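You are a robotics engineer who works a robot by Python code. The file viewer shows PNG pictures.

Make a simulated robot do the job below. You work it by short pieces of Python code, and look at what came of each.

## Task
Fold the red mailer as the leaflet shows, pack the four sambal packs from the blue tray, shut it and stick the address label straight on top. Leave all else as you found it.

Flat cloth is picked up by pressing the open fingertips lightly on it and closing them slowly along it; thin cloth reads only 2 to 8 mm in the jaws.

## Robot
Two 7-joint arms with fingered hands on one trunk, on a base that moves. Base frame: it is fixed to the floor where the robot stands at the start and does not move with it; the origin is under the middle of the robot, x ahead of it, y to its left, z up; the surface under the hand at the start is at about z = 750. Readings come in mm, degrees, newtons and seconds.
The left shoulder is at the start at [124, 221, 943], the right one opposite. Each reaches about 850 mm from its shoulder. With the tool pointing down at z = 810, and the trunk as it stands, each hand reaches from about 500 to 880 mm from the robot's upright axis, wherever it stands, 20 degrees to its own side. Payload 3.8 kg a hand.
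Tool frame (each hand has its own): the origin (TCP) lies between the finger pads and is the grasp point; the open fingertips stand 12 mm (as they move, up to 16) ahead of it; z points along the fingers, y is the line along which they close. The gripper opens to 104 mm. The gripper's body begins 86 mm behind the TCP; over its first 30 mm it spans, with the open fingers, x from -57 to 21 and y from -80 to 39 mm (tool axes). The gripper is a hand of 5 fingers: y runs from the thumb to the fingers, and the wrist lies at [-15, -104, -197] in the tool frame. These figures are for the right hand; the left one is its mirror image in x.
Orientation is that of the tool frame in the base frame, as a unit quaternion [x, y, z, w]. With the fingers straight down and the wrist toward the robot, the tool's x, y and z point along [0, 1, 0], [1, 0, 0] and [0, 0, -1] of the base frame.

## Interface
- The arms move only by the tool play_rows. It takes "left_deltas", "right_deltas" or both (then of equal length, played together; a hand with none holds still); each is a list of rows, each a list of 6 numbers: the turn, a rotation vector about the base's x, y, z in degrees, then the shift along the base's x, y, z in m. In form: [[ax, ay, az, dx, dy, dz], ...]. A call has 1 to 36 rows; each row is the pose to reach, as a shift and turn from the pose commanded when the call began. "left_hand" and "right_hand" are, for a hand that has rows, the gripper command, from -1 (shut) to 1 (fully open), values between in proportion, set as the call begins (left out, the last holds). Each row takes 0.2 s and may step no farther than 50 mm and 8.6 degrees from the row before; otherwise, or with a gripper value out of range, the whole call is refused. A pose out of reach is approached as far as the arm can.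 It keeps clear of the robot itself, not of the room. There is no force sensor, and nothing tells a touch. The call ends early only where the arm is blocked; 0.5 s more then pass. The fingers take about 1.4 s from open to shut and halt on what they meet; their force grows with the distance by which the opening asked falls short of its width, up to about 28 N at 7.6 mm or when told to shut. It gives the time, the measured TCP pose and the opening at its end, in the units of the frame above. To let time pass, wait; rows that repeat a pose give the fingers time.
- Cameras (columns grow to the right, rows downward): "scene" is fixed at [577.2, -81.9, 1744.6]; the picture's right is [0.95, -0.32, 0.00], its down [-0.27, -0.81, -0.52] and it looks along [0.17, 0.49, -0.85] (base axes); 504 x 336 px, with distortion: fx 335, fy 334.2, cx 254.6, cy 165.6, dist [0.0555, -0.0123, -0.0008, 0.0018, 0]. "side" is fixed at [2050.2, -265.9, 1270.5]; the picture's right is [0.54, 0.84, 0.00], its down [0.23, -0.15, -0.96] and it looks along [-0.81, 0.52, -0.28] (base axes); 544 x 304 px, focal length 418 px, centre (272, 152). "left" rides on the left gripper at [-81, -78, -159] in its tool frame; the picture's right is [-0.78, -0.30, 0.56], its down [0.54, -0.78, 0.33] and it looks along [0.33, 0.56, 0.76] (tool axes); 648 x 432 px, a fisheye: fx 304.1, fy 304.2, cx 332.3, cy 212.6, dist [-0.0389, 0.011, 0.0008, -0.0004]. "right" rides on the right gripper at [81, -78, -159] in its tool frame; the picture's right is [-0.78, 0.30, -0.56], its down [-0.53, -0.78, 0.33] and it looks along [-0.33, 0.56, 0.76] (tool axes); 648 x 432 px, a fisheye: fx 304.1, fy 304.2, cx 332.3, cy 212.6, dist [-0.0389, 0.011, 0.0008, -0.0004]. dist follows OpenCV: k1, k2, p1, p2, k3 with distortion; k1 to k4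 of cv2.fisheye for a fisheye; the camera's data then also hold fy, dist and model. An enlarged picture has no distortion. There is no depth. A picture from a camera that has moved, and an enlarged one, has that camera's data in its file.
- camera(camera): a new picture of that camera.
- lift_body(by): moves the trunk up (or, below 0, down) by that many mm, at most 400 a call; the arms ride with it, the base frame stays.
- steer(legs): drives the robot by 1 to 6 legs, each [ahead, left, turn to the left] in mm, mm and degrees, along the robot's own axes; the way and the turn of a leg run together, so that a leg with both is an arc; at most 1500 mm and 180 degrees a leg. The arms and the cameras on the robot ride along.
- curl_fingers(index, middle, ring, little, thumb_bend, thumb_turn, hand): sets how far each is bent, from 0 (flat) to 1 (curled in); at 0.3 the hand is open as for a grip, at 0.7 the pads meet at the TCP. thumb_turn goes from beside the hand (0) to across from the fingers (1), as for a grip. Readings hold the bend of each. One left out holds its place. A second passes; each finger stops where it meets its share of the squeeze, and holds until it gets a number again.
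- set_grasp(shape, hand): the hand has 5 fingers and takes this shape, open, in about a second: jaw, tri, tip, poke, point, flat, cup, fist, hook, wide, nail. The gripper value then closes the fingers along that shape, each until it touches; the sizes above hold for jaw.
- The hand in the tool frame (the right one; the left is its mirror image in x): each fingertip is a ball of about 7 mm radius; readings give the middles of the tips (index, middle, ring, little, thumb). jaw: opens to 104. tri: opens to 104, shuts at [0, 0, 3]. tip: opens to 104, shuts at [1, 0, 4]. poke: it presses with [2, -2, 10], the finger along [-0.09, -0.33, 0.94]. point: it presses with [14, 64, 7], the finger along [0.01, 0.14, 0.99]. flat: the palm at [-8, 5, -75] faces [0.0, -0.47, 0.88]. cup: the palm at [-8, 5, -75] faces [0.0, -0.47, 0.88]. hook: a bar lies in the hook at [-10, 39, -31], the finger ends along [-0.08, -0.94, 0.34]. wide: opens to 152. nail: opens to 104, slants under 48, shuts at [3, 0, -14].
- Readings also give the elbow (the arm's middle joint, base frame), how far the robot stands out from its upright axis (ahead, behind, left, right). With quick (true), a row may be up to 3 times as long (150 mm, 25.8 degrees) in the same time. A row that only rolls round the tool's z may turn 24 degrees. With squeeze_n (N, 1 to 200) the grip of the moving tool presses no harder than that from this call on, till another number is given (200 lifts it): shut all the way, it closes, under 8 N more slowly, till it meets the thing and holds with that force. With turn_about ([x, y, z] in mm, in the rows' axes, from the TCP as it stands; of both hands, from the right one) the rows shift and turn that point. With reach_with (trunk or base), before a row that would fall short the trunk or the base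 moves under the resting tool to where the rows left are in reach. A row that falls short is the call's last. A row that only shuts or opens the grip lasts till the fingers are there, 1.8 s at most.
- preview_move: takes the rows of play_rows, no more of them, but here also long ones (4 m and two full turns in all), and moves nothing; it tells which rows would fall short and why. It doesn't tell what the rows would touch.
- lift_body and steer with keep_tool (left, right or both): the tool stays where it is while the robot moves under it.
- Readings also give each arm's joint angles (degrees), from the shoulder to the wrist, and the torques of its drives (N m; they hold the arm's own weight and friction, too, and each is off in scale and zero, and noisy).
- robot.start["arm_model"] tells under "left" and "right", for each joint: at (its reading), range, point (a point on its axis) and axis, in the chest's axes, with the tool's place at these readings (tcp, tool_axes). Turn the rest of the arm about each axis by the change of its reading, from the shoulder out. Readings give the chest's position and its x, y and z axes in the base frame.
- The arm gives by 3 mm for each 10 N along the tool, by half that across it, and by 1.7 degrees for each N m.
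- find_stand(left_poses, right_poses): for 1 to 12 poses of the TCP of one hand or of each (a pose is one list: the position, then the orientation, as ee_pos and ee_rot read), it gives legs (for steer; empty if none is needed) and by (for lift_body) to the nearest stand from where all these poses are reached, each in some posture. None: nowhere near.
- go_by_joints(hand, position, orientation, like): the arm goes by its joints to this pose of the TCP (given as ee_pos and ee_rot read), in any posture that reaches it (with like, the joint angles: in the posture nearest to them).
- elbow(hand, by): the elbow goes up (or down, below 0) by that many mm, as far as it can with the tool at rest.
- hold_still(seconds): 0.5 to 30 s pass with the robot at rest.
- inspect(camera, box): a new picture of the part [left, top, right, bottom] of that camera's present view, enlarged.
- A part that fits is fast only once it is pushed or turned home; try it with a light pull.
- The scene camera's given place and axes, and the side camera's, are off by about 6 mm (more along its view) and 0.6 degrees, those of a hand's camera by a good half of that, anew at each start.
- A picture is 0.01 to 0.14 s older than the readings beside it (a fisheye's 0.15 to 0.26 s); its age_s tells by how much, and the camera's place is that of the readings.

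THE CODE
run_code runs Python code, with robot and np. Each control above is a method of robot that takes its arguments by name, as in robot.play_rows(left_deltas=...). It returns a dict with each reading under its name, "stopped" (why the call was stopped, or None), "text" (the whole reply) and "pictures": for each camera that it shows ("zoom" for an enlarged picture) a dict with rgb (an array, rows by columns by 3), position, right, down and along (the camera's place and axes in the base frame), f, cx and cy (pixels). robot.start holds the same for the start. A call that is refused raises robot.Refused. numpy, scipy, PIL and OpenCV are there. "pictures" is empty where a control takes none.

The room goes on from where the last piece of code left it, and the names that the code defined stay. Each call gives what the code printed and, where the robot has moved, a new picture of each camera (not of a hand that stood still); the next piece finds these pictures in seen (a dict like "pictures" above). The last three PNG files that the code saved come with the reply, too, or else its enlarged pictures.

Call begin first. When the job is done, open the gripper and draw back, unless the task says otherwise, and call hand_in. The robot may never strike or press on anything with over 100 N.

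Request:
begin()

```text
The code runs in /workdir/runs/start0.
time_s: 0.0
left_ee_pos: [354.4, 478.6, 1029.4]
left_ee_rot: [0.707, 0.708, 0.0, 0.0]
left_gripper_width: 103.7
left_shape: jaw
left_bend: [0.3, 0.3, 0.3, 0.3, 0.3, 0.97]
left_fingertips: [[-5.4, 57.7, 3.0], [10.9, 58.6, 3.9], [28.6, 60.3, -0.2], [43.3, 56.7, -19.1], [-0.2, -59.4, 1.9]]
left_joint angles: [-22.1, 80.0, 109.3, 108.1, 97.4, -115.2, 9.6]
left_joint torques: [3.74, 8.72, 3.76, -1.2, -0.12, 0.68, 0.07]
left_elbow: [97.4, 513.4, 932.7]
right_ee_pos: [492.6, 63.5, 1056.1]
right_ee_rot: [0.707, 0.707, -0.001, 0.0]
right_gripper_width: 103.2
right_shape: jaw
right_bend: [0.3, 0.3, 0.3, 0.3, 0.3, 0.97]
right_fingertips: [[6.0, 58.4, 2.9], [-11.2, 59.7, 4.5], [-27.8, 59.2, 0.2], [-42.8, 57.0, -19.2], [-0.1, -58.7, 2.2]]
right_joint angles: [140.0, 7.6, -62.7, 87.7, -103.1, 114.8, -105.4]
right_joint torques: [11.63, 1.54, 5.14, -2.34, -0.59, -0.06, 0.03]
right_elbow: [379.9, -234.0, 1085.5]
trunk travel left (down, up): [-55.0, 401.0]
robot x, y, heading: [0.5, -2.9, -0.0]
stands out: [569.0, 316.0, 570.0, 303.0]
chest position: [87.3, -0.7, 959.1]
chest axes: [[0.9139, -0.0001, -0.406], [0.0, 1.0, -0.0001], [0.406, 0.0001, 0.9139]]
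at 0 s; pictures: scene, right, left, side
```

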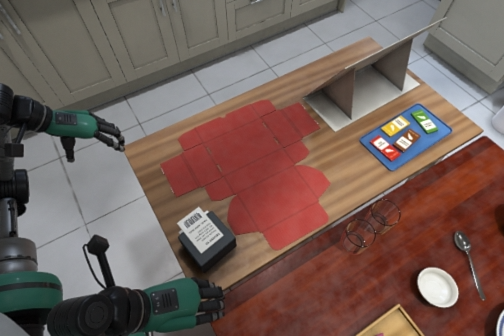

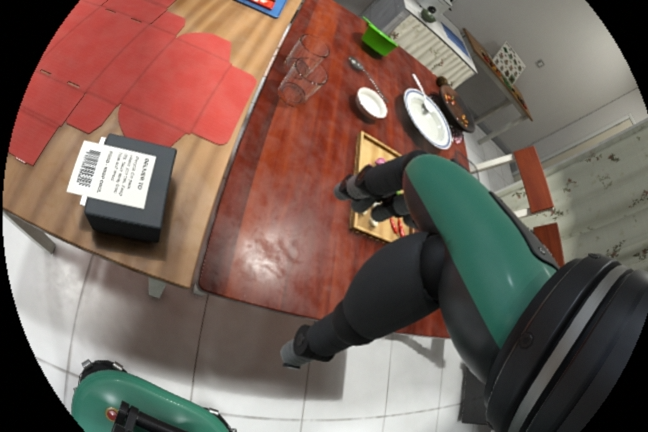

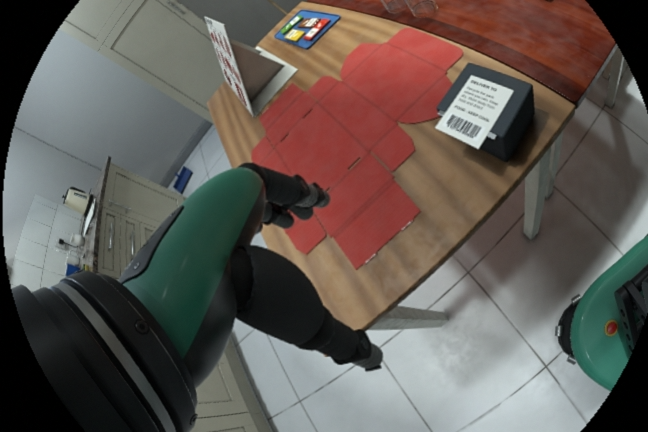

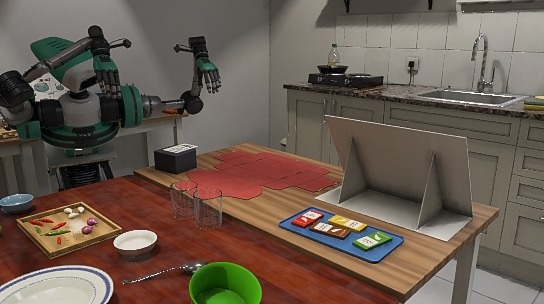

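```python
import json
from PIL import Image
s=robot.start
print(s.keys())
print(s['arm_model'])
for k,v in s['pictures'].items():
    print(k,{a:b for a,b in v.items() if a!='rgb'})
r=robot.inspect(camera='scene',box=[150,80,350,260])
r=robot.inspect(camera='scene',box=[340,85,470,185])
r=robot.inspect(camera='left',box=[180,0,320,130])
```

```text
dict_keys(['stopped', 'text', 'time_s', 'left_ee_pos', 'left_ee_rot', 'left_gripper_width', 'left_shape', 'left_bend', 'left_fingertips', 'left_joint angles', 'left_joint torques', 'left_elbow', 'right_ee_pos', 'right_ee_rot', 'right_gripper_width', 'right_shape', 'right_bend', 'right_fingertips', 'right_joint angles', 'right_joint torques', 'right_elbow', 'trunk travel left (down, up)', 'robot x, y, heading', 'stands out', 'chest position', 'chest axes', 'pictures', 'arm_model'])
{'left': {'at': [-22.12, 80.03, 109.3, 108.1, 97.44, -115.17, 9.58], 'range': [[-66.0, 170.0], [-23.0, 147.0], [-147.0, 147.0], [2.0, 144.0], [-164.0, 164.0], [-115.0, 115.0], [-172.0, 172.0]], 'point': [[39.6, 151.9, 0.2], [39.6, 221.0, 0.2], [33.9, 307.3, -13.9], [21.8, 513.4, -17.5], [26.9, 526.8, 90.6], [40.6, 493.1, 310.7], [88.7, 493.1, 284.0]], 'axis': [[0.0001, -1.0, -0.0001], [0.9265, 0.0001, -0.3763], [0.0652, -0.9849, 0.1602], [0.9969, 0.0573, -0.0534], [-0.0616, 0.1508, -0.9867], [-0.0811, -0.986, -0.1456], [-0.8742, 0.0002, 0.4856]], 'slides': [False, False, False, False, False, False, False], 'tcp': [216.1, 478.1, 172.8], 'tool_axes': [[0.0003, 1.0, 0.0002], [0.9139, -0.0004, 0.4059], [0.4059, 0.0, -0.9139]]}, 'right': {'at': [139.97, 7.57, -62.72, 87.69, -103.09, 114.82, -105.42], 'range': [[-66.0, 170.0], [-23.0, 147.0], [-147.0, 147.0], [2.0, 144.0], [-164.0, 164.0], [-115.0, 115.0], [-172.0, 172.0]], 'point': [[39.6, -152.2, 0.1],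 [39.6, -221.2, 0.1], [95.5, -232.8, 66.6], [217.6, -233.7, 233.2], [210.5, -146.8, 298.7], [154.8, 48.3, 391.2], [202.9, 48.4, 364.5]], 'axis': [[0.0001, -1.0, -0.0001], [0.7659, 0.0001, -0.6429], [0.6373, -0.1318, 0.7592], [-0.7195, -0.4545, 0.5251], [-0.2499, 0.8749, 0.4148], [-0.4681, 0.2659, -0.8427], [0.8742, 0.0002, -0.4855]], 'slides': [False, False, False, False, False, False, False], 'tcp': [330.3, 63.4, 253.4], 'tool_axes': [[-0.0002, 1.0, 0.0001], [0.9139, 0.0001, 0.406], [0.406, 0.0002, -0.9139]]}}
scene {'position': array([ 577.2,  -81.9, 1744.6]), 'right': array([ 0.9478, -0.3189,  0.    ]), 'down': array([-0.272 , -0.8084, -0.5219]), 'along': array([ 0.1665,  0.4947, -0.853 ]), 'f': 335.0, 'cx': 254.6, 'cy': 165.6, 'fy': 334.2, 'dist': array([ 0.0555, -0.0123, -0.0008,  0.0018,  0.    ]), 'model': 'radial', 'age_s': 0.019}
right {'position': array([ 415.1,  144.7, 1214.7]), 'right': array([ 0.2961, -0.7762,  0.5566]), 'down': array([-0.7774, -0.5344, -0.3317]), 'along': array([ 0.5549, -0.3344, -0.7617]), 'f': 304.1, 'cx': 332.3, 'cy': 212.6, 'fy': 304.2, 'dist': array([-0.0389,  0.011 ,  0.0008, -0.0004]), 'model': 'fisheye', 'age_s': 0.189}
left {'position': array([ 276.9,  397.5, 1186.1]), 'right': array([-0.2973, -0.7761, -0.5561]), 'down': array([-0.7774,  0.5349, -0.3311]), 'along': array([ 0.5544,  0.3338, -0.7623]), 'f': 304.1, 'cx': 332.3, 'cy': 212.6, 'fy': 304.2, 'dist': array([-0.0389,  0.011 ,  0.0008, -0.0004]), 'model': 'fisheye', 'age_s': 0.247}
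side {'position': array([2050.2, -265.9, 1270.5]), 'right': array([0.5433, 0.8396, 0.    ]), 'down': array([ 0.232 , -0.1501, -0.9611]), 'along': array([-0.8069,  0.5221, -0.2764]), 'f': 417.6, 'cx': 272.0, 'cy': 152.0, 'age_s': 0.037}
at 0 s; pictures: 002_zoom.png, 003_zoom.png, 004_zoom.png
```

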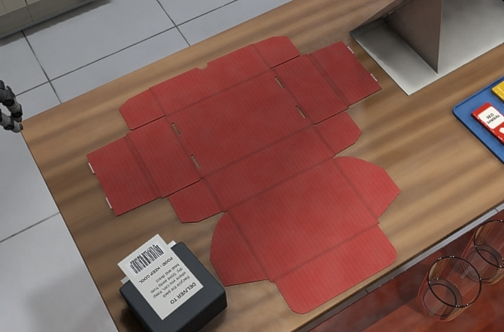

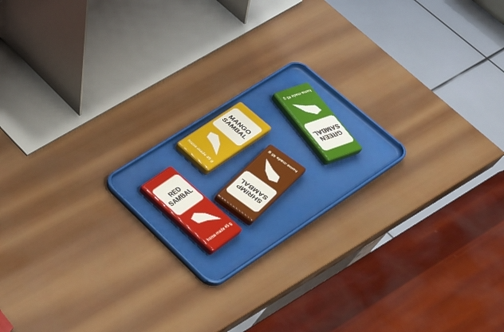

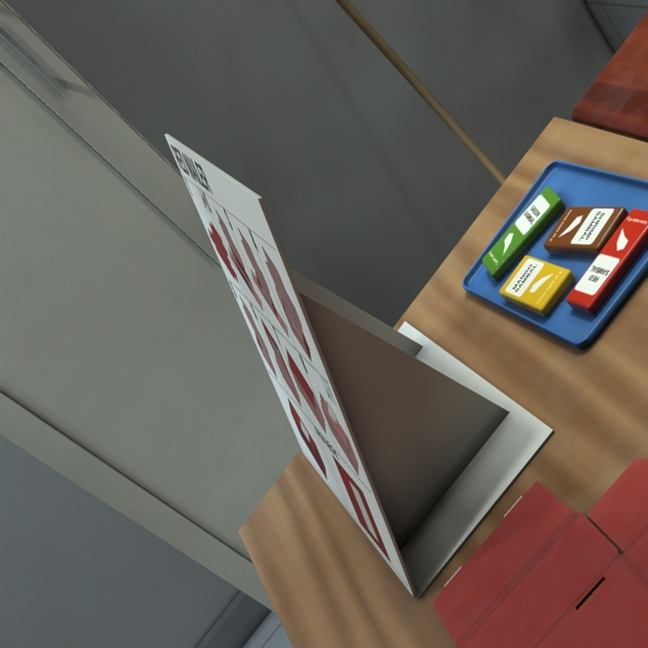

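```python
lib = r'''
import numpy as np, cv2
from PIL import Image, ImageDraw
from scipy.spatial.transform import Rotation as Rot, Slerp
def camR(p): return np.array([p['right'],p['down'],p['along']],float)
def K_(p): return np.array([[p['f'],0,p['cx']],[0,p.get('fy',p['f']),p['cy']],[0,0,1.]])
def rays(p,uv):
    uv=np.array(uv,float).reshape(-1,1,2)
    m=p.get('model')
    if m=='fisheye':
        xd=(uv[:,0,0]-p['cx'])/p['f']; yd=(uv[:,0,1]-p['cy'])/p.get('fy',p['f'])
        td=np.hypot(xd,yd); k=p['dist']; t=td.copy()
        for i in range(20):
            t=td/(1+k[0]*t**2+k[1]*t**4+k[2]*t**6+k[3]*t**8)
        s=np.where(td>1e-9,np.sin(t)/np.maximum(td,1e-9),1)
        d=np.stack([xd*s,yd*s,np.cos(t)],1)
    else:
        dist=np.array(p['dist'],float) if m=='radial' else np.zeros(5)
        n=cv2.undistortPoints(uv,K_(p),dist).reshape(-1,2)
        d=np.c_[n,np.ones(len(n))]
    d=d@camR(p); return d/np.linalg.norm(d,axis=1,keepdims=True)
def onz(p,uv,z):
    d=rays(p,uv); o=np.array(p['position'],float)
    return o+d*((z-o[2])/d[:,2])[:,None]
def onplane(p,uv,p0,n):
    d=rays(p,uv); o=np.array(p['position'],float); n=np.array(n,float)
    return o+d*(((np.array(p0)-o)@n)/(d@n))[:,None]
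def proj(p,P):
    P=np.array(P,float).reshape(-1,3)
    c=(P-np.array(p['position']))@camR(p).T
    m=p.get('model'); fy=p.get('fy',p['f'])
    if m=='fisheye':
        r=np.hypot(c[:,0],c[:,1]); t=np.arctan2(r,c[:,2]); k=p['dist']
        td=t*(1+k[0]*t**2+k[1]*t**4+k[2]*t**6+k[3]*t**8)
        s=td/np.maximum(r,1e-9)
        return np.c_[p['cx']+p['f']*c[:,0]*s,p['cy']+fy*c[:,1]*s]
    x=c[:,0]/c[:,2]; y=c[:,1]/c[:,2]
    if m=='radial':
        k1,k2,p1,p2,k3=p['dist']; r2=x*x+y*y; f=1+k1*r2+k2*r2**2+k3*r2**3
        x,y=x*f+2*p1*x*y+p2*(r2+2*x*x), y*f+p1*(r2+2*y*y)+2*p2*x*y
    return np.c_[p['cx']+p['f']*x,p['cy']+fy*y]
def tri(obs):
    A=np.zeros((3,3));b=np.zeros(3);L=[]
    for p,uv in obs:
        d=rays(p,[uv])[0];o=np.array(p['position'],float);M=np.eye(3)-np.outer(d,d);A+=M;b+=M@o;L.append((M,o))
    X=np.linalg.solve(A,b)
    return X,[round(float(np.linalg.norm(M@(X-o))),1) for M,o in L]
def save(a,name,scale=1):
    im=Image.fromarray(np.asarray(a).astype(np.uint8))
    if scale!=1: im=im.resize((int(im.width*scale),int(im.height*scale)),Image.BICUBIC)
    im.save(name); return im
def ortho(p,O,U,V,ur,vr,res=1.0):
    # picture of plane O+u*U+v*V ; columns: u from ur[0] to ur[1]; rows: v from vr[1] (top) to vr[0]
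    us=np.arange(ur[0],ur[1],res); vs=np.arange(vr[1],vr[0],-res)
    uu,vv=np.meshgrid(us,vs)
    P=np.array(O,float)+uu.reshape(-1,1)*np.array(U,float)+vv.reshape(-1,1)*np.array(V,float)
    q=proj(p,P).astype(np.float32).reshape(len(vs),len(us),2)
    return cv2.remap(np.ascontiguousarray(p['rgb']),q[...,0],q[...,1],cv2.INTER_CUBIC)
def grid(img,ur,vr,res,step=50,col=(255,255,0)):
    im=Image.fromarray(img); d=ImageDraw.Draw(im,'RGBA')
    for u in np.arange(np.ceil(ur[0]/step)*step,ur[1],step):
        x=(u-ur[0])/res; d.line([(x,0),(x,im.height)],fill=col+(70,)); d.text((x+2,2),str(int(u)),fill=col+(255,))
    for v in np.arange(np.ceil(vr[0]/step)*step,vr[1],step):
        y=(vr[1]-v)/res; d.line([(0,y),(im.width,y)],fill=col+(70,)); d.text((2,y+2),str(int(v)),fill=col+(255,))
    return np.array(im)
'''
open('lib.py','w').write(lib); exec(lib)
np.set_printoptions(precision=1,suppress=True,linewidth=160)
P0=robot.start['pictures']
sc=P0['scene']; sd=P0['side']
print('table',onz(sc,[(124,147),(370,37),(485,131),(222,290)],750))
print('cab floor',onz(sc,[(95,113),(200,72),(337,15),(425,55),(504,115)],0))
ur=(300,1500);vr=(50,850)
save(grid(ortho(sc,[0,0,750],[1,0,0],[0,1,0],ur,vr,1.0),ur,vr,1.0,100),'o.png')
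ur=(-600,2400);vr=(0,2200)
save(grid(ortho(sc,[0,0,0],[1,0,0],[0,1,0],ur,vr,3.0),ur,vr,3.0,200),'o2.png')
```

```text
table [[ 353.1  718.   750. ]
 [1473.7  969.7  750. ]
 [1606.9  368.4  750. ]
 [ 552.5  133.6  750. ]]
cab floor [[  39.1 1660.     0. ]
 [ 795.2 1820.2   -0. ]
 [2027.3 2097.7    0. ]
 [2430.6 1443.4    0. ]
 [2579.1  778.5    0. ]]
at 0 s; pictures: o.png, o2.png
```

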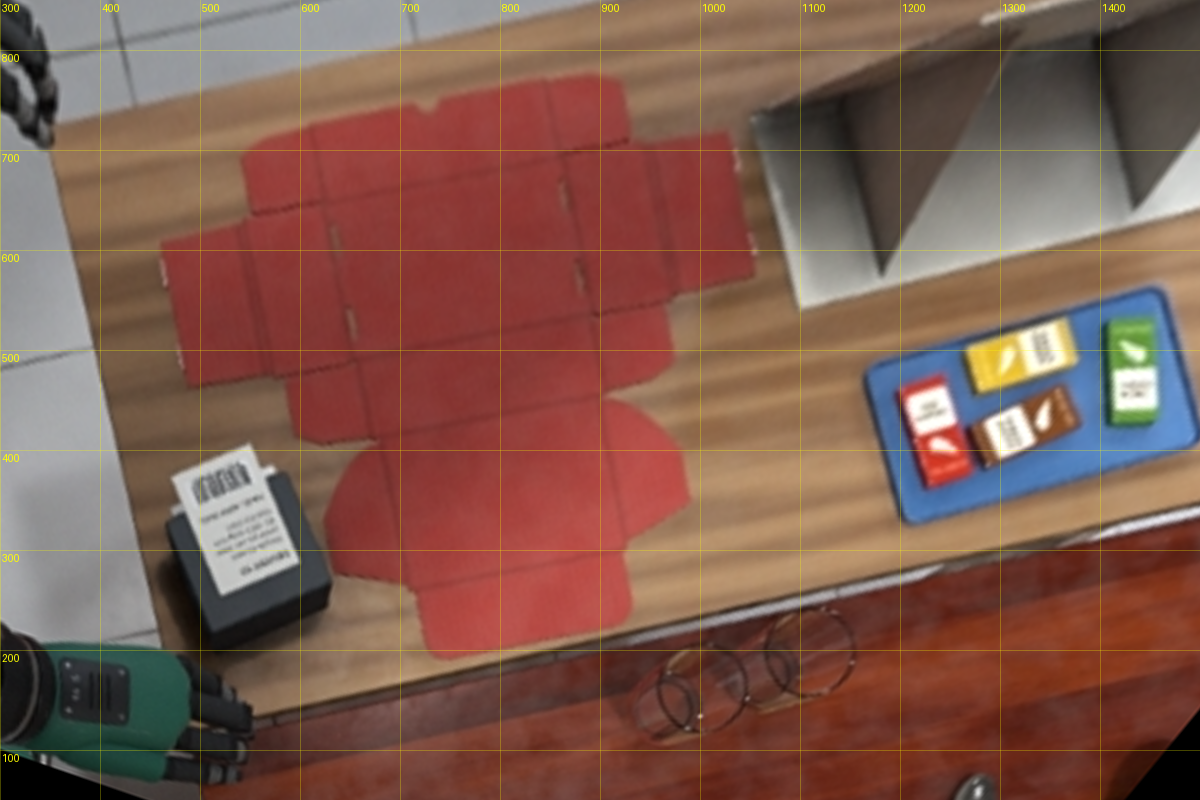

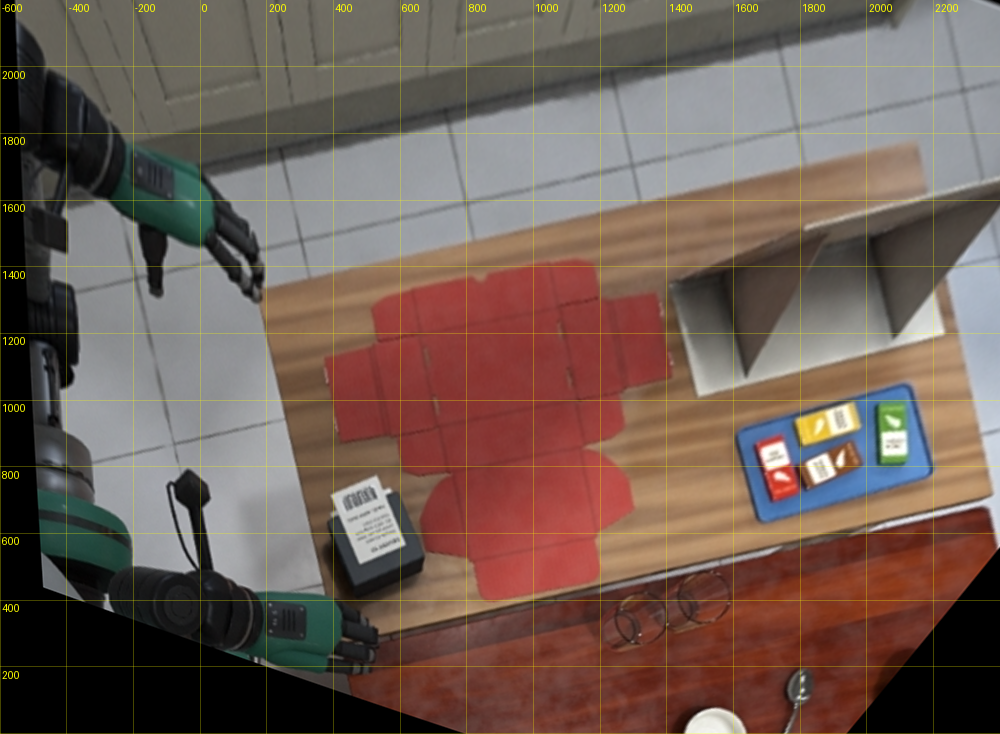

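```python
r=robot.inspect(camera='side',box=[0,0,300,250])
r=robot.inspect(camera='side',box=[150,110,420,250])
r=robot.inspect(camera='scene',box=[0,0,260,336])
```

```text
at 0 s; pictures: 005_zoom.png, 006_zoom.png, 007_zoom.png
```

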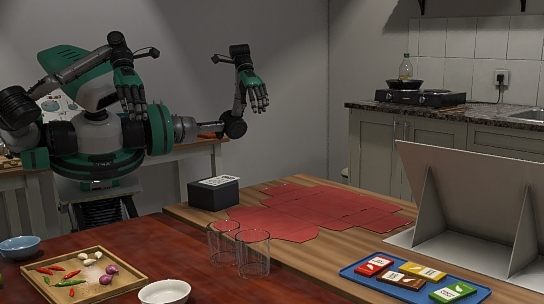

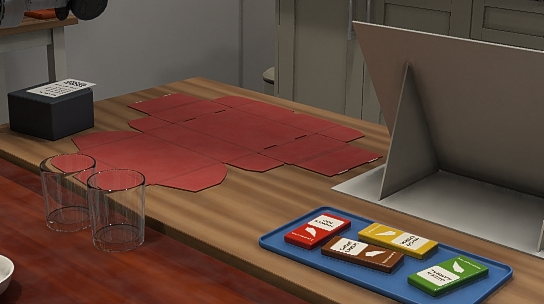

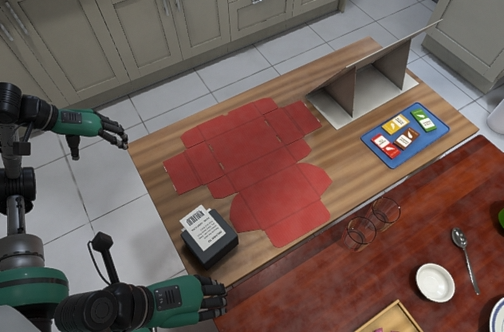

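```python
th=np.radians(12.6)
U=np.array([np.cos(th),np.sin(th),0]);V=np.array([-np.sin(th),np.cos(th),0]);Z=np.array([0,0,1.])
def uv(P):
    P=np.array(P,float).reshape(-1,3); return np.c_[P@U,P@V,P[:,2]]
X,e=tri([(sc,(447,17)),(sd,(467,140))]);print(X,e,uv(X))
X,e=tri([(sc,(346,69)),(sd,(324,116))]);print(X,e,uv(X))
X,e=tri([(sc,(370,37)),(sd,(499,208))]);print('corner',X,e,uv(X))
X,e=tri([(sc,(124,147)),(sd,(247,143))]);print('corner',X,e,uv(X))
print('side table',uv(onz(sd,[(188,116),(170,118),(0,146)],750)))
print('counter',uv(onz(sd,[(283,84),(544,112)],900)))
print('robot base',uv(onz(sc,[(0,260),(45,265),(60,300)],250)))
print(robot.start['text'])
```

```text
[1489.6  663.9 1029. ] [10.7, 10.7] [[1598.5  322.9 1029. ]]
[1079.3  558.9 1028.5] [8.2, 8.2] [[1175.2  310.  1028.5]]
corner [1449.6  940.5  768. ] [7.5, 7.5] [[1619.9  601.6  768. ]]
corner [354.4 697.  761.6] [9.5, 9.5] [[497.9 602.9 761.6]]
side table [[-299.4  803.5  750. ]
 [-325.6  686.5  750. ]
 [-318.8 -247.1  750. ]]
counter [[-178.  1567.9  900. ]
 [1485.6 1626.6  900. ]]
robot base [[-182.4  737.8  250. ]
 [ -25.1  614.2  250. ]
 [  -6.7  435.   250. ]]
time_s: 0.0
left_ee_pos: [354.4, 478.6, 1029.4]
left_ee_rot: [0.707, 0.708, 0.0, 0.0]
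left_gripper_width: 103.7
left_shape: jaw
left_bend: [0.3, 0.3, 0.3, 0.3, 0.3, 0.97]
left_fingertips: [[-5.4, 57.7, 3.0], [10.9, 58.6, 3.9], [28.6, 60.3, -0.2], [43.3, 56.7, -19.1], [-0.2, -59.4, 1.9]]
left_joint angles: [-22.1, 80.0, 109.3, 108.1, 97.4, -115.2, 9.6]
left_joint torques: [3.74, 8.72, 3.76, -1.2, -0.12, 0.68, 0.07]
left_elbow: [97.4, 513.4, 932.7]
right_ee_pos: [492.6, 63.5, 1056.1]
right_ee_rot: [0.707, 0.707, -0.001, 0.0]
right_gripper_width: 103.2
right_shape: jaw
right_bend: [0.3, 0.3, 0.3, 0.3, 0.3, 0.97]
right_fingertips: [[6.0, 58.4, 2.9], [-11.2, 59.7, 4.5], [-27.8, 59.2, 0.2], [-42.8, 57.0, -19.2], [-0.1, -58.7, 2.2]]
right_joint angles: [140.0, 7.6, -62.7, 87.7, -103.1, 114.8, -105.4]
right_joint torques: [11.63, 1.54, 5.14, -2.34, -0.59, -0.06, 0.03]
right_elbow: [379.9, -234.0, 1085.5]
trunk travel left (down, up): [-55.0, 401.0]
robot x, y, heading: [0.5, -2.9, -0.0]
stands out: [569.0, 316.0, 570.0, 303.0]
chest position: [87.3, -0.7, 959.1]
chest axes: [[0.9139, -0.0001, -0.406], [0.0, 1.0, -0.0001], [0.406, 0.0001, 0.9139]]
at 0 s; pictures: none, as the robot has not moved
```

```python
ur=(-500,900);vr=(-600,1200)
a=grid(ortho(P0['left'],[0,0,150],U,V,ur,vr,2.5),ur,vr,2.5,100)
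b=grid(ortho(P0['right'],[0,0,150],U,V,ur,vr,2.5),ur,vr,2.5,100)
save(np.hstack([a,b]),'o.png')
r=robot.inspect(camera='side',box=[100,90,220,200])
save(r['pictures']['zoom']['rgb'],'z.png')
```

```text
at 0 s; pictures: o.png, z.png
```

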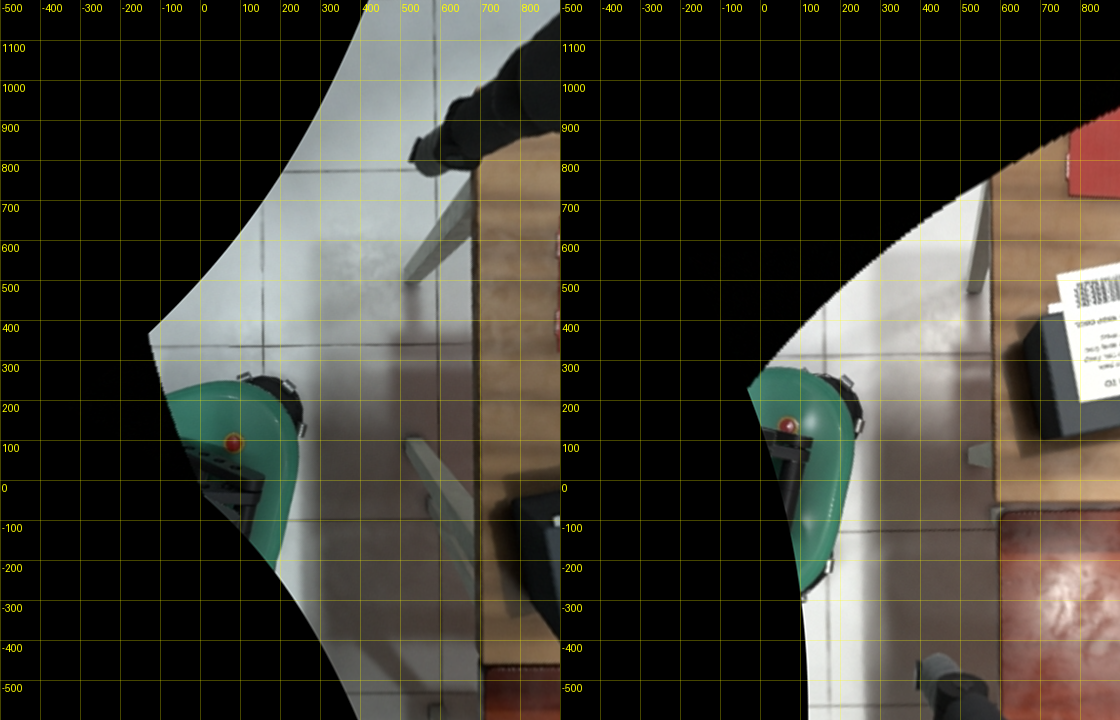

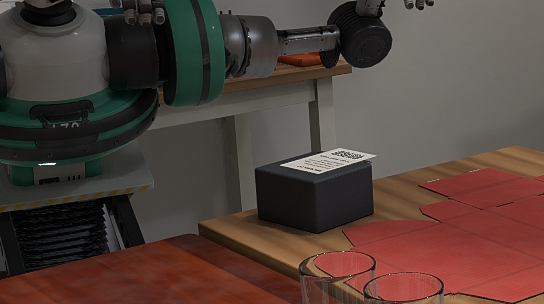

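```python
ST={'r':robot.start}
def upd(r,show=True):
    if 'time_s' in r: ST['r']=r
    if r.get('stopped'): print('STOPPED:',r['stopped'])
    return r
def pose():
    return ST['r']['robot x, y, heading']
def drive_to(u,v):
    x,y,h=pose(); T=u*U+v*V; d=T[:2]-np.array([x,y]); h=np.radians(h)
    a=d[0]*np.cos(h)+d[1]*np.sin(h); l=-d[0]*np.sin(h)+d[1]*np.cos(h)
    r=upd(robot.steer(legs=[[float(a),float(l),0]])); x,y,h=pose(); print('at',uv([x,y,0])[0],h); return r
def turn_to(hd):
    x,y,h=pose(); r=upd(robot.steer(legs=[[0,0,float(hd-h)]])); x,y,h=pose(); print('at',uv([x,y,0])[0],h); return r
drive_to(90,60); turn_to(12.6); r=drive_to(90,650)
print(r['text'])
```

```text
at [86.3 61.8  0. ] 0.1
at [87.3 62.7  0. ] 13.1
at [ 90.8 644.1   0. ] 13.0
time_s: 6.9
left_ee_pos: [184.8, 1196.0, 1028.2]
left_ee_rot: [0.621, 0.784, -0.001, -0.001]
left_gripper_width: 103.7
left_shape: jaw
left_bend: [0.3, 0.3, 0.3, 0.3, 0.3, 0.97]
left_fingertips: [[-5.4, 57.7, 3.0], [10.9, 58.6, 3.9], [28.6, 60.3, -0.2], [43.3, 56.7, -19.1], [-0.2, -59.4, 1.9]]
left_joint angles: [-22.1, 80.1, 109.3, 108.1, 97.5, -115.2, 9.6]
left_joint torques: [3.78, 8.89, 3.76, -1.17, -0.13, 0.66, 0.06]
left_elbow: [-70.7, 1175.0, 931.6]
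right_ee_pos: [412.1, 823.6, 1056.3]
right_ee_rot: [0.62, 0.784, 0.0, 0.0]
right_gripper_width: 103.2
right_shape: jaw
right_bend: [0.3, 0.3, 0.3, 0.3, 0.3, 0.97]
right_fingertips: [[6.0, 58.4, 2.9], [-11.2, 59.7, 4.5], [-27.8, 59.2, 0.2], [-42.8, 57.0, -19.2], [-0.1, -58.7, 2.2]]
right_joint angles: [140.0, 7.5, -62.7, 87.7, -103.0, 114.9, -105.4]
right_joint torques: [11.27, 1.77, 5.26, -3.34, -0.58, -0.07, -0.02]
right_elbow: [374.7, 508.8, 1084.5]
trunk travel left (down, up): [-55.0, 401.0]
robot x, y, heading: [-51.9, 648.4, 13.0]
stands out: [569.0, 363.0, 570.0, 322.0]
chest position: [33.9, 668.3, 959.8]
chest axes: [[0.8894, 0.2098, -0.4061], [-0.2298, 0.9732, -0.0004], [0.3951, 0.0937, 0.9138]]
at 7 s; pictures: scene, right, left, side
```

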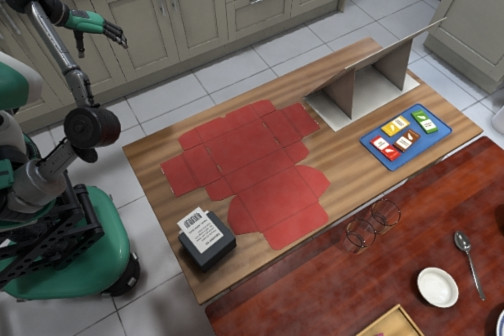

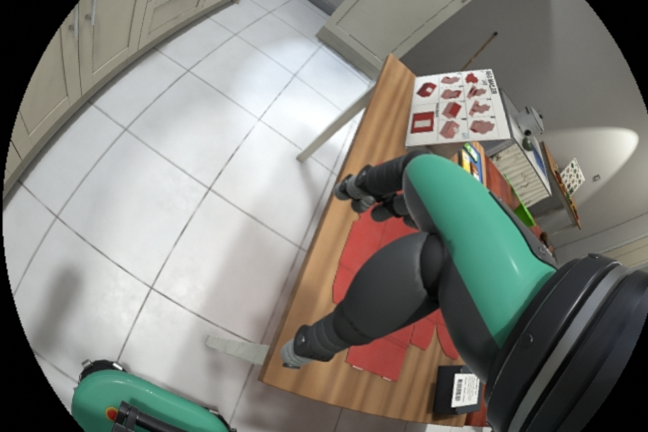

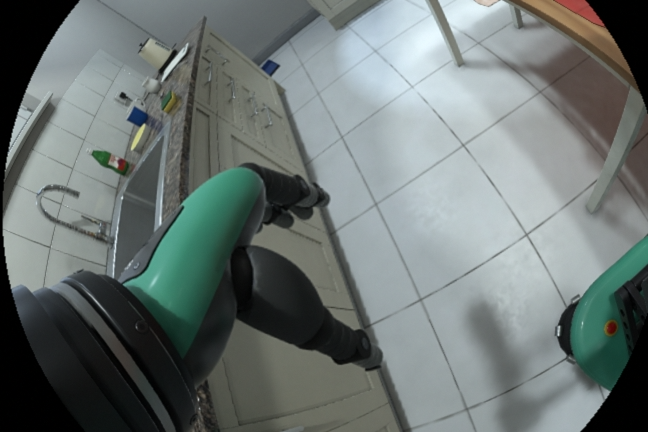

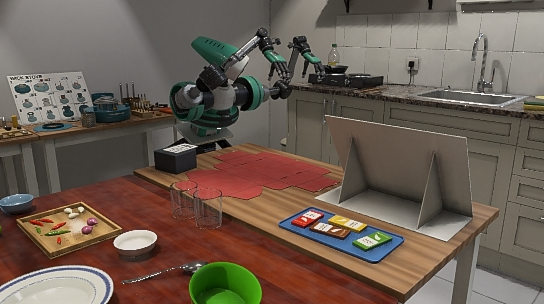

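```python
drive_to(110,860); turn_to(12.6-90); r=drive_to(130,1040)
print(r['stands out'])
```

```text
at [109.5 864.3   0. ] 13.1
at [110.4 866.9   0. ] -74.2
at [ 129.8 1041.7    0. ] -74.4
[567.0, 374.0, 570.0, 355.0]
at 15 s; pictures: scene, right, left, side
```

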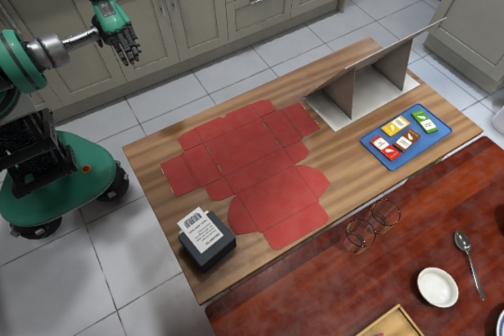

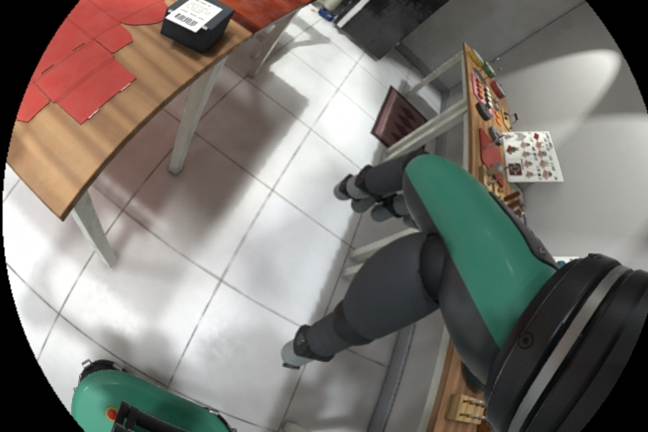

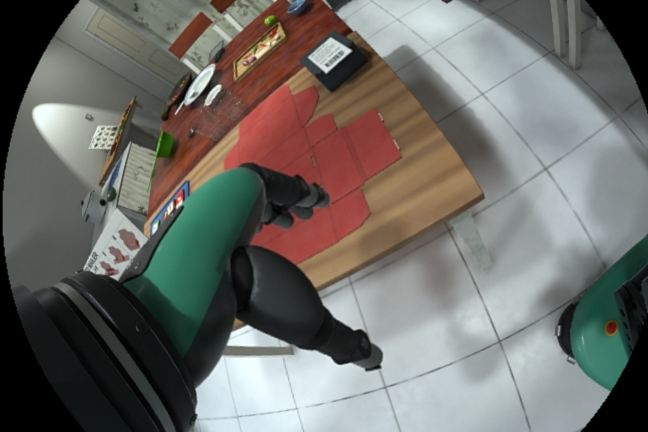

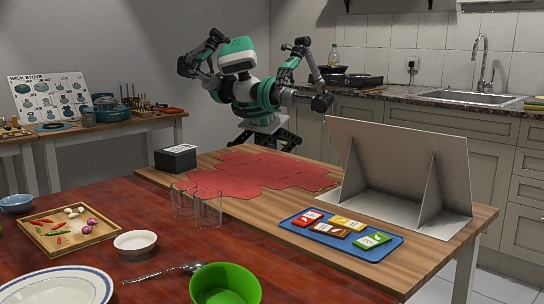

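```python
turn_to(12.6-90); r=drive_to(500,1050); r=drive_to(870,1050)
print(r['text'])
```

```text
at [ 130.4 1039.9    0. ] -77.2
at [ 506.4 1054.4    0. ] -77.5
at [ 873.8 1047.3    0. ] -77.3
time_s: 21.4
left_ee_pos: [1168.6, 969.8, 1027.7]
left_ee_rot: [0.994, 0.111, 0.0, 0.0]
left_gripper_width: 103.7
left_shape: jaw
left_bend: [0.3, 0.3, 0.3, 0.3, 0.3, 0.97]
left_fingertips: [[-5.4, 57.7, 3.0], [10.9, 58.6, 3.9], [28.6, 60.3, -0.2], [43.3, 56.7, -19.1], [-0.2, -59.4, 1.9]]
left_joint angles: [-22.1, 80.1, 109.3, 108.1, 97.5, -115.2, 9.6]
left_joint torques: [3.77, 8.54, 3.67, -1.17, -0.07, 0.71, 0.07]
left_elbow: [1147.2, 1228.6, 933.6]
right_ee_pos: [793.2, 746.2, 1055.5]
right_ee_rot: [0.994, 0.111, 0.0, -0.001]
right_gripper_width: 103.8
right_shape: jaw
right_bend: [0.3, 0.3, 0.3, 0.3, 0.3, 0.97]
right_fingertips: [[6.0, 58.4, 2.9], [-11.2, 59.7, 4.5], [-27.8, 59.2, 0.2], [-42.8, 57.0, -19.2], [-0.1, -58.7, 2.2]]
right_joint angles: [140.1, 7.5, -62.7, 87.6, -103.0, 114.9, -105.4]
right_joint torques: [11.46, 1.22, 4.93, -3.09, -0.6, -0.08, -0.04]
right_elbow: [481.9, 787.8, 1081.4]
trunk travel left (down, up): [-55.0, 401.0]
robot x, y, heading: [624.3, 1212.7, -77.3]
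stands out: [569.0, 375.0, 570.0, 334.0]
chest position: [642.8, 1126.2, 960.2]
chest axes: [[0.2003, -0.8916, -0.406], [0.9756, 0.2195, -0.0007], [0.0897, -0.396, 0.9139]]
at 21 s; pictures: scene, right, left, side
```

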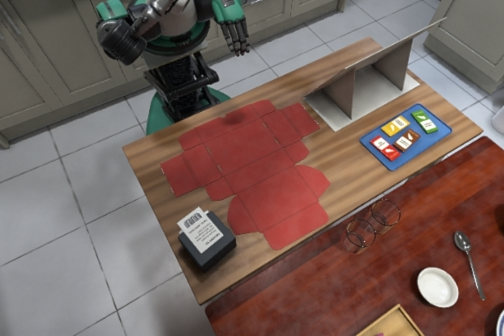

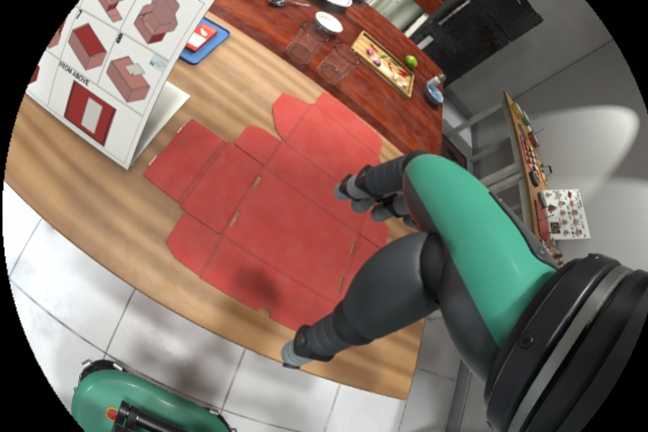

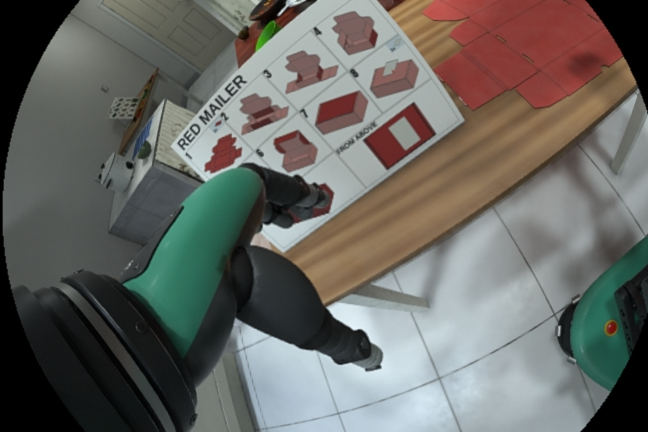

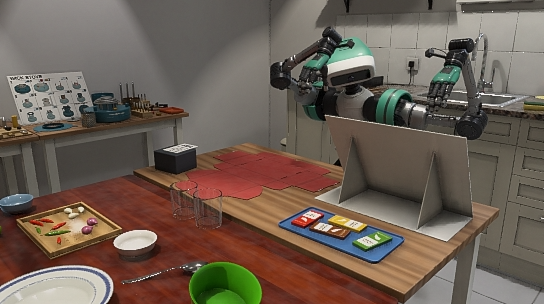

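```python
L=seen['left']
# leaflet plane
c=[(171,148),(348,-20),(464,121),(283,251)]
print(uv(onz(L,[(464,121),(283,251)],752)))
r=robot.inspect(camera='left',box=[160,0,470,260]); zL=r['pictures']['zoom']
print({a:b for a,b in zL.items() if a!='rgb'}, zL['rgb'].shape)
p0=1175*U+492*V+752*Z
up=(315-492)*V+(1028-752)*Z; up/=np.linalg.norm(up)
save(ortho(zL,p0,-U,up,(-450,20),(-20,350),0.4),'leaf.png')
save(zL['rgb'],'z.png')
```

```text
[[1164.1  453.7  752. ]
 [1591.7  464.7  752. ]]
{'position': array([1070.1, 1029.2, 1186.3]), 'right': array([-0.8,  0.1, -0.6]), 'down': array([ 0.4,  0.9, -0.3]), 'along': array([ 0.4, -0.5, -0.8]), 'f': 446.1, 'cx': 370.8, 'cy': 512.6, 'age_s': 0.225} (648, 648, 3)
at 21 s; pictures: leaf.png, z.png
```

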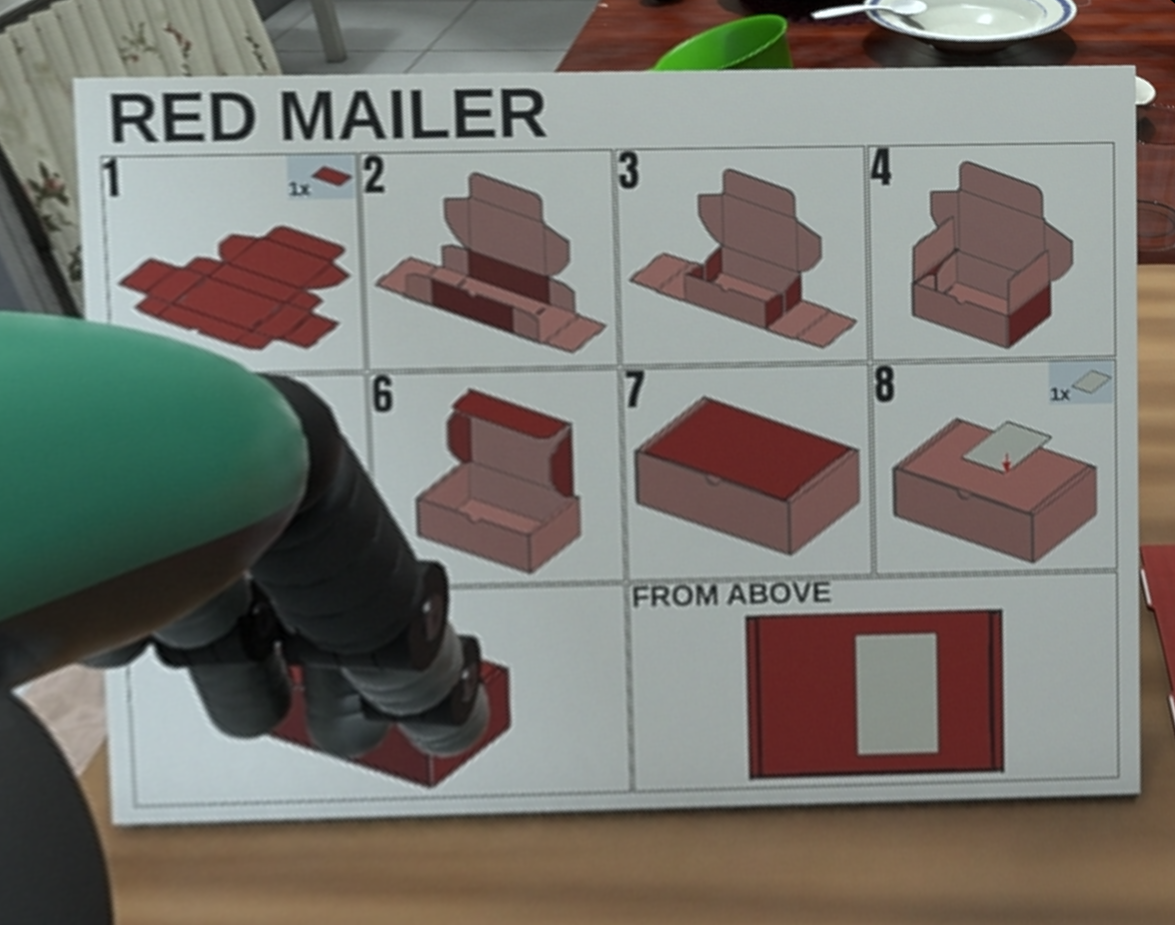

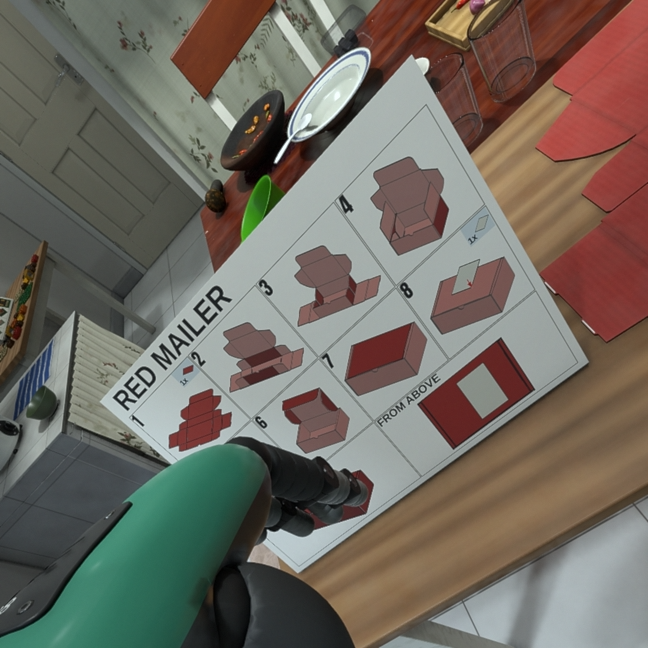

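```python
lib2=r'''
# work frame: X ahead of robot (toward lid), Y to robot's left, Z up
class Fr: pass
W=Fr()
def setW(O,ang):
    a=np.radians(ang); W.O=np.array(O,float); W.ang=ang
    W.R=np.array([[np.cos(a),-np.sin(a),0],[np.sin(a),np.cos(a),0],[0,0,1.]])
def w2b(p): return np.array(p,float)@W.R.T+W.O
def b2w(p): return (np.array(p,float)-W.O)@W.R
DOWN=np.array([[0,1,0],[1,0,0],[0,0,-1.]]).T
def RX(a): return Rot.from_euler('x',a,degrees=True).as_matrix()
def RY(a): return Rot.from_euler('y',a,degrees=True).as_matrix()
def RZ(a): return Rot.from_euler('z',a,degrees=True).as_matrix()
CMD={}
def meas_b(h):
    r=ST['r']; return np.array(r[h+'_ee_pos'],float),Rot.from_quat(r[h+'_ee_rot']).as_matrix()
def meas(h):
    p,R=meas_b(h); return b2w(p),W.R.T@R
def sync(*hs):
    for h in hs or ('left','right'): CMD[h]=meas_b(h)
def cmd(h):
    p,R=CMD[h]; return b2w(p),W.R.T@R
def rotdiff(A,B): return np.degrees(np.linalg.norm(Rot.from_matrix(A@B.T).as_rotvec()))
def interp(a,b,n):
    (p0,R0),(p1,R1)=a,b; rv=Rot.from_matrix(R1@R0.T).as_rotvec()
    return [(p0+(np.array(p1,float)-p0)*k/n,Rot.from_rotvec(rv*k/n).as_matrix()@R0) for k in range(1,n+1)]
def plan(wps,step,rstep):
    hs=list(wps); m=len(wps[hs[0]]); cur={h:cmd(h) for h in hs}; out={h:[] for h in hs}
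    for i in range(m):
        n=1; tg={}
        for h in hs:
            p,R=wps[h][i]
            p=cur[h][0] if p is None else np.array(p,float); R=cur[h][1] if R is None else R
            tg[h]=(p,R)
            n=max(n,int(np.ceil(np.linalg.norm(p-cur[h][0])/step-1e-6)),int(np.ceil(rotdiff(R,cur[h][1])/rstep-1e-6)))
        for h in hs:
            out[h]+=interp(cur[h],tg[h],n); cur[h]=tg[h]
    return out
def rows_of(h,poses):
    p0,R0=CMD[h]; rows=[]
    for p,R in poses:
        rows.append([float(x) for x in np.r_[np.degrees(Rot.from_matrix(W.R@R@R0.T).as_rotvec()),(w2b(p)-p0)/1000]])
    return rows
def report(hs):
    for h in hs:
        p,R=meas(h); pc,Rc=cmd(h); r=ST['r']
        print(h,'at',p,'err',p-pc,'rot %.1f'%rotdiff(R,Rc),'w',r[h+'_gripper_width'],'q',[round(x) for x in r[h+'_joint angles']],'elb',b2w(r[h+'_elbow']).round())
def norm_wps(x):
    if x is None: return None
    return [x] if isinstance(x,tuple) else list(x)
def go(left=None,right=None,step=35,rstep=7,lh=None,rh=None,quiet=False,hold=0,**kw):
    wps={h:norm_wps(x) for h,x in (('left',left),('right',right)) if x is not None}
    P=plan(wps,step,rstep); hs=list(P)
    for h in hs: P[h]+= [P[h][-1]]*hold
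    n=len(P[hs[0]])
    for i in range(0,n,36):
        a={h+'_deltas':rows_of(h,P[h][i:i+36]) for h in hs}
        if lh is not None and 'left' in hs: a['left_hand']=lh
        if rh is not None and 'right' in hs: a['right_hand']=rh
        a.update(kw)
        r=upd(robot.play_rows(**a))
        for h in hs:
            p,R=P[h][min(i+36,n)-1]; CMD[h]=(w2b(p),W.R@R)
        bad=r.get('stopped') or any(np.linalg.norm(meas(h)[0]-cmd(h)[0])>12 or rotdiff(meas(h)[1],cmd(h)[1])>6 for h in hs)
        if bad:
            print('!! SHORT'); print(r['text'][:700]); report(hs); sync(*hs); raise RuntimeError('move fell short')
    if not quiet: report(hs)
    return r
def prev(left=None,right=None):
    wps={h:norm_wps(x) for h,x in (('left',left),('right',right)) if x is not None}
    a={h+'_deltas':rows_of(h,[(np.array(p,float),R) for p,R in wps[h]]) for h in wps}
    r=robot.preview_move(**a); print(r['text'][:900]); return r
def quat(R): return [float(x) for x in Rot.from_matrix(W.R@R).as_quat()]
def gbj(h,p,R,like=None):
    a=dict(hand=h,position=[float(x) for x in w2b(p)],orientation=quat(R))
    if like is not None: a['like']=[float(x) for x in like]
    r=upd(robot.go_by_joints(**a)); CMD[h]=(w2b(p),W.R@R); report([h]); return r
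def cam(c):
    r=robot.camera(camera=c); return r['pictures'][c]
def zoom(c,box):
    r=robot.inspect(camera=c,box=[int(x) for x in box]); return r['pictures']['zoom']
def top(p,z=0,xr=(-200,450),yr=(-350,350),res=0.7,step=50):
    # seen from the robot: X up, Y left
    img=ortho(p,w2b([0,0,z]),-W.R[:,1],W.R[:,0],(-yr[1],-yr[0]),xr,res)
    im=Image.fromarray(img); d=ImageDraw.Draw(im,'RGBA'); col=(255,255,0)
    if step:
        for y in np.arange(np.ceil(yr[0]/step)*step,yr[1],step):
            x=(yr[1]-y)/res; d.line([(x,0),(x,im.height)],fill=col+(60,)); d.text((x+2,2),str(int(y)),fill=col+(255,))
        for v in np.arange(np.ceil(xr[0]/step)*step,xr[1],step):
            y=(xr[1]-v)/res; d.line([(0,y),(im.width,y)],fill=col+(60,)); d.text((2,y+2),str(int(v)),fill=col+(255,))
    return np.array(im)
def onzw(p,uv,z): return b2w(onz(p,uv,z+W.O[2]))
def projw(p,P): return proj(p,w2b(P))
def triw(obs):
    X,e=tri(obs); return b2w(X),e
'''
open('lib2.py','w').write(lib2); exec(lib2)
setW([757,590,750],12.6-90); sync(); report(['left','right'])
p,R=cmd('left')
go(left=(p+[0,110,30],RZ(0)@R))
L=cam('left')
zL=zoom('left',[180,0,500,260])
p0=1165*U+458*V+755*Z
up=(305-458)*V+(1028-755)*Z; up/=np.linalg.norm(up)
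save(ortho(zL,p0,-U,up,(-450,20),(-20,350),0.4),'leaf.png')
```

```text
left at [-280.9  484.5  277.7] err [0. 0. 0.] rot 0.0 w 103.7 q [-22, 80, 109, 108, 98, -115, 10] elb [-538.  520.  184.]
right at [-144.5   69.4  305.5] err [0. 0. 0.] rot 0.0 w 103.8 q [140, 8, -63, 88, -103, 115, -105] elb [-253. -225.  331.]
left at [-281.3  584.5  304.4] err [ -0.4 -10.   -3.3] rot 0.5 w 103.7 q [-37, 84, 122, 86, 89, -115, -10] elb [-530.  519.  216.]
at 23 s; pictures: scene, left, side, leaf.png
```

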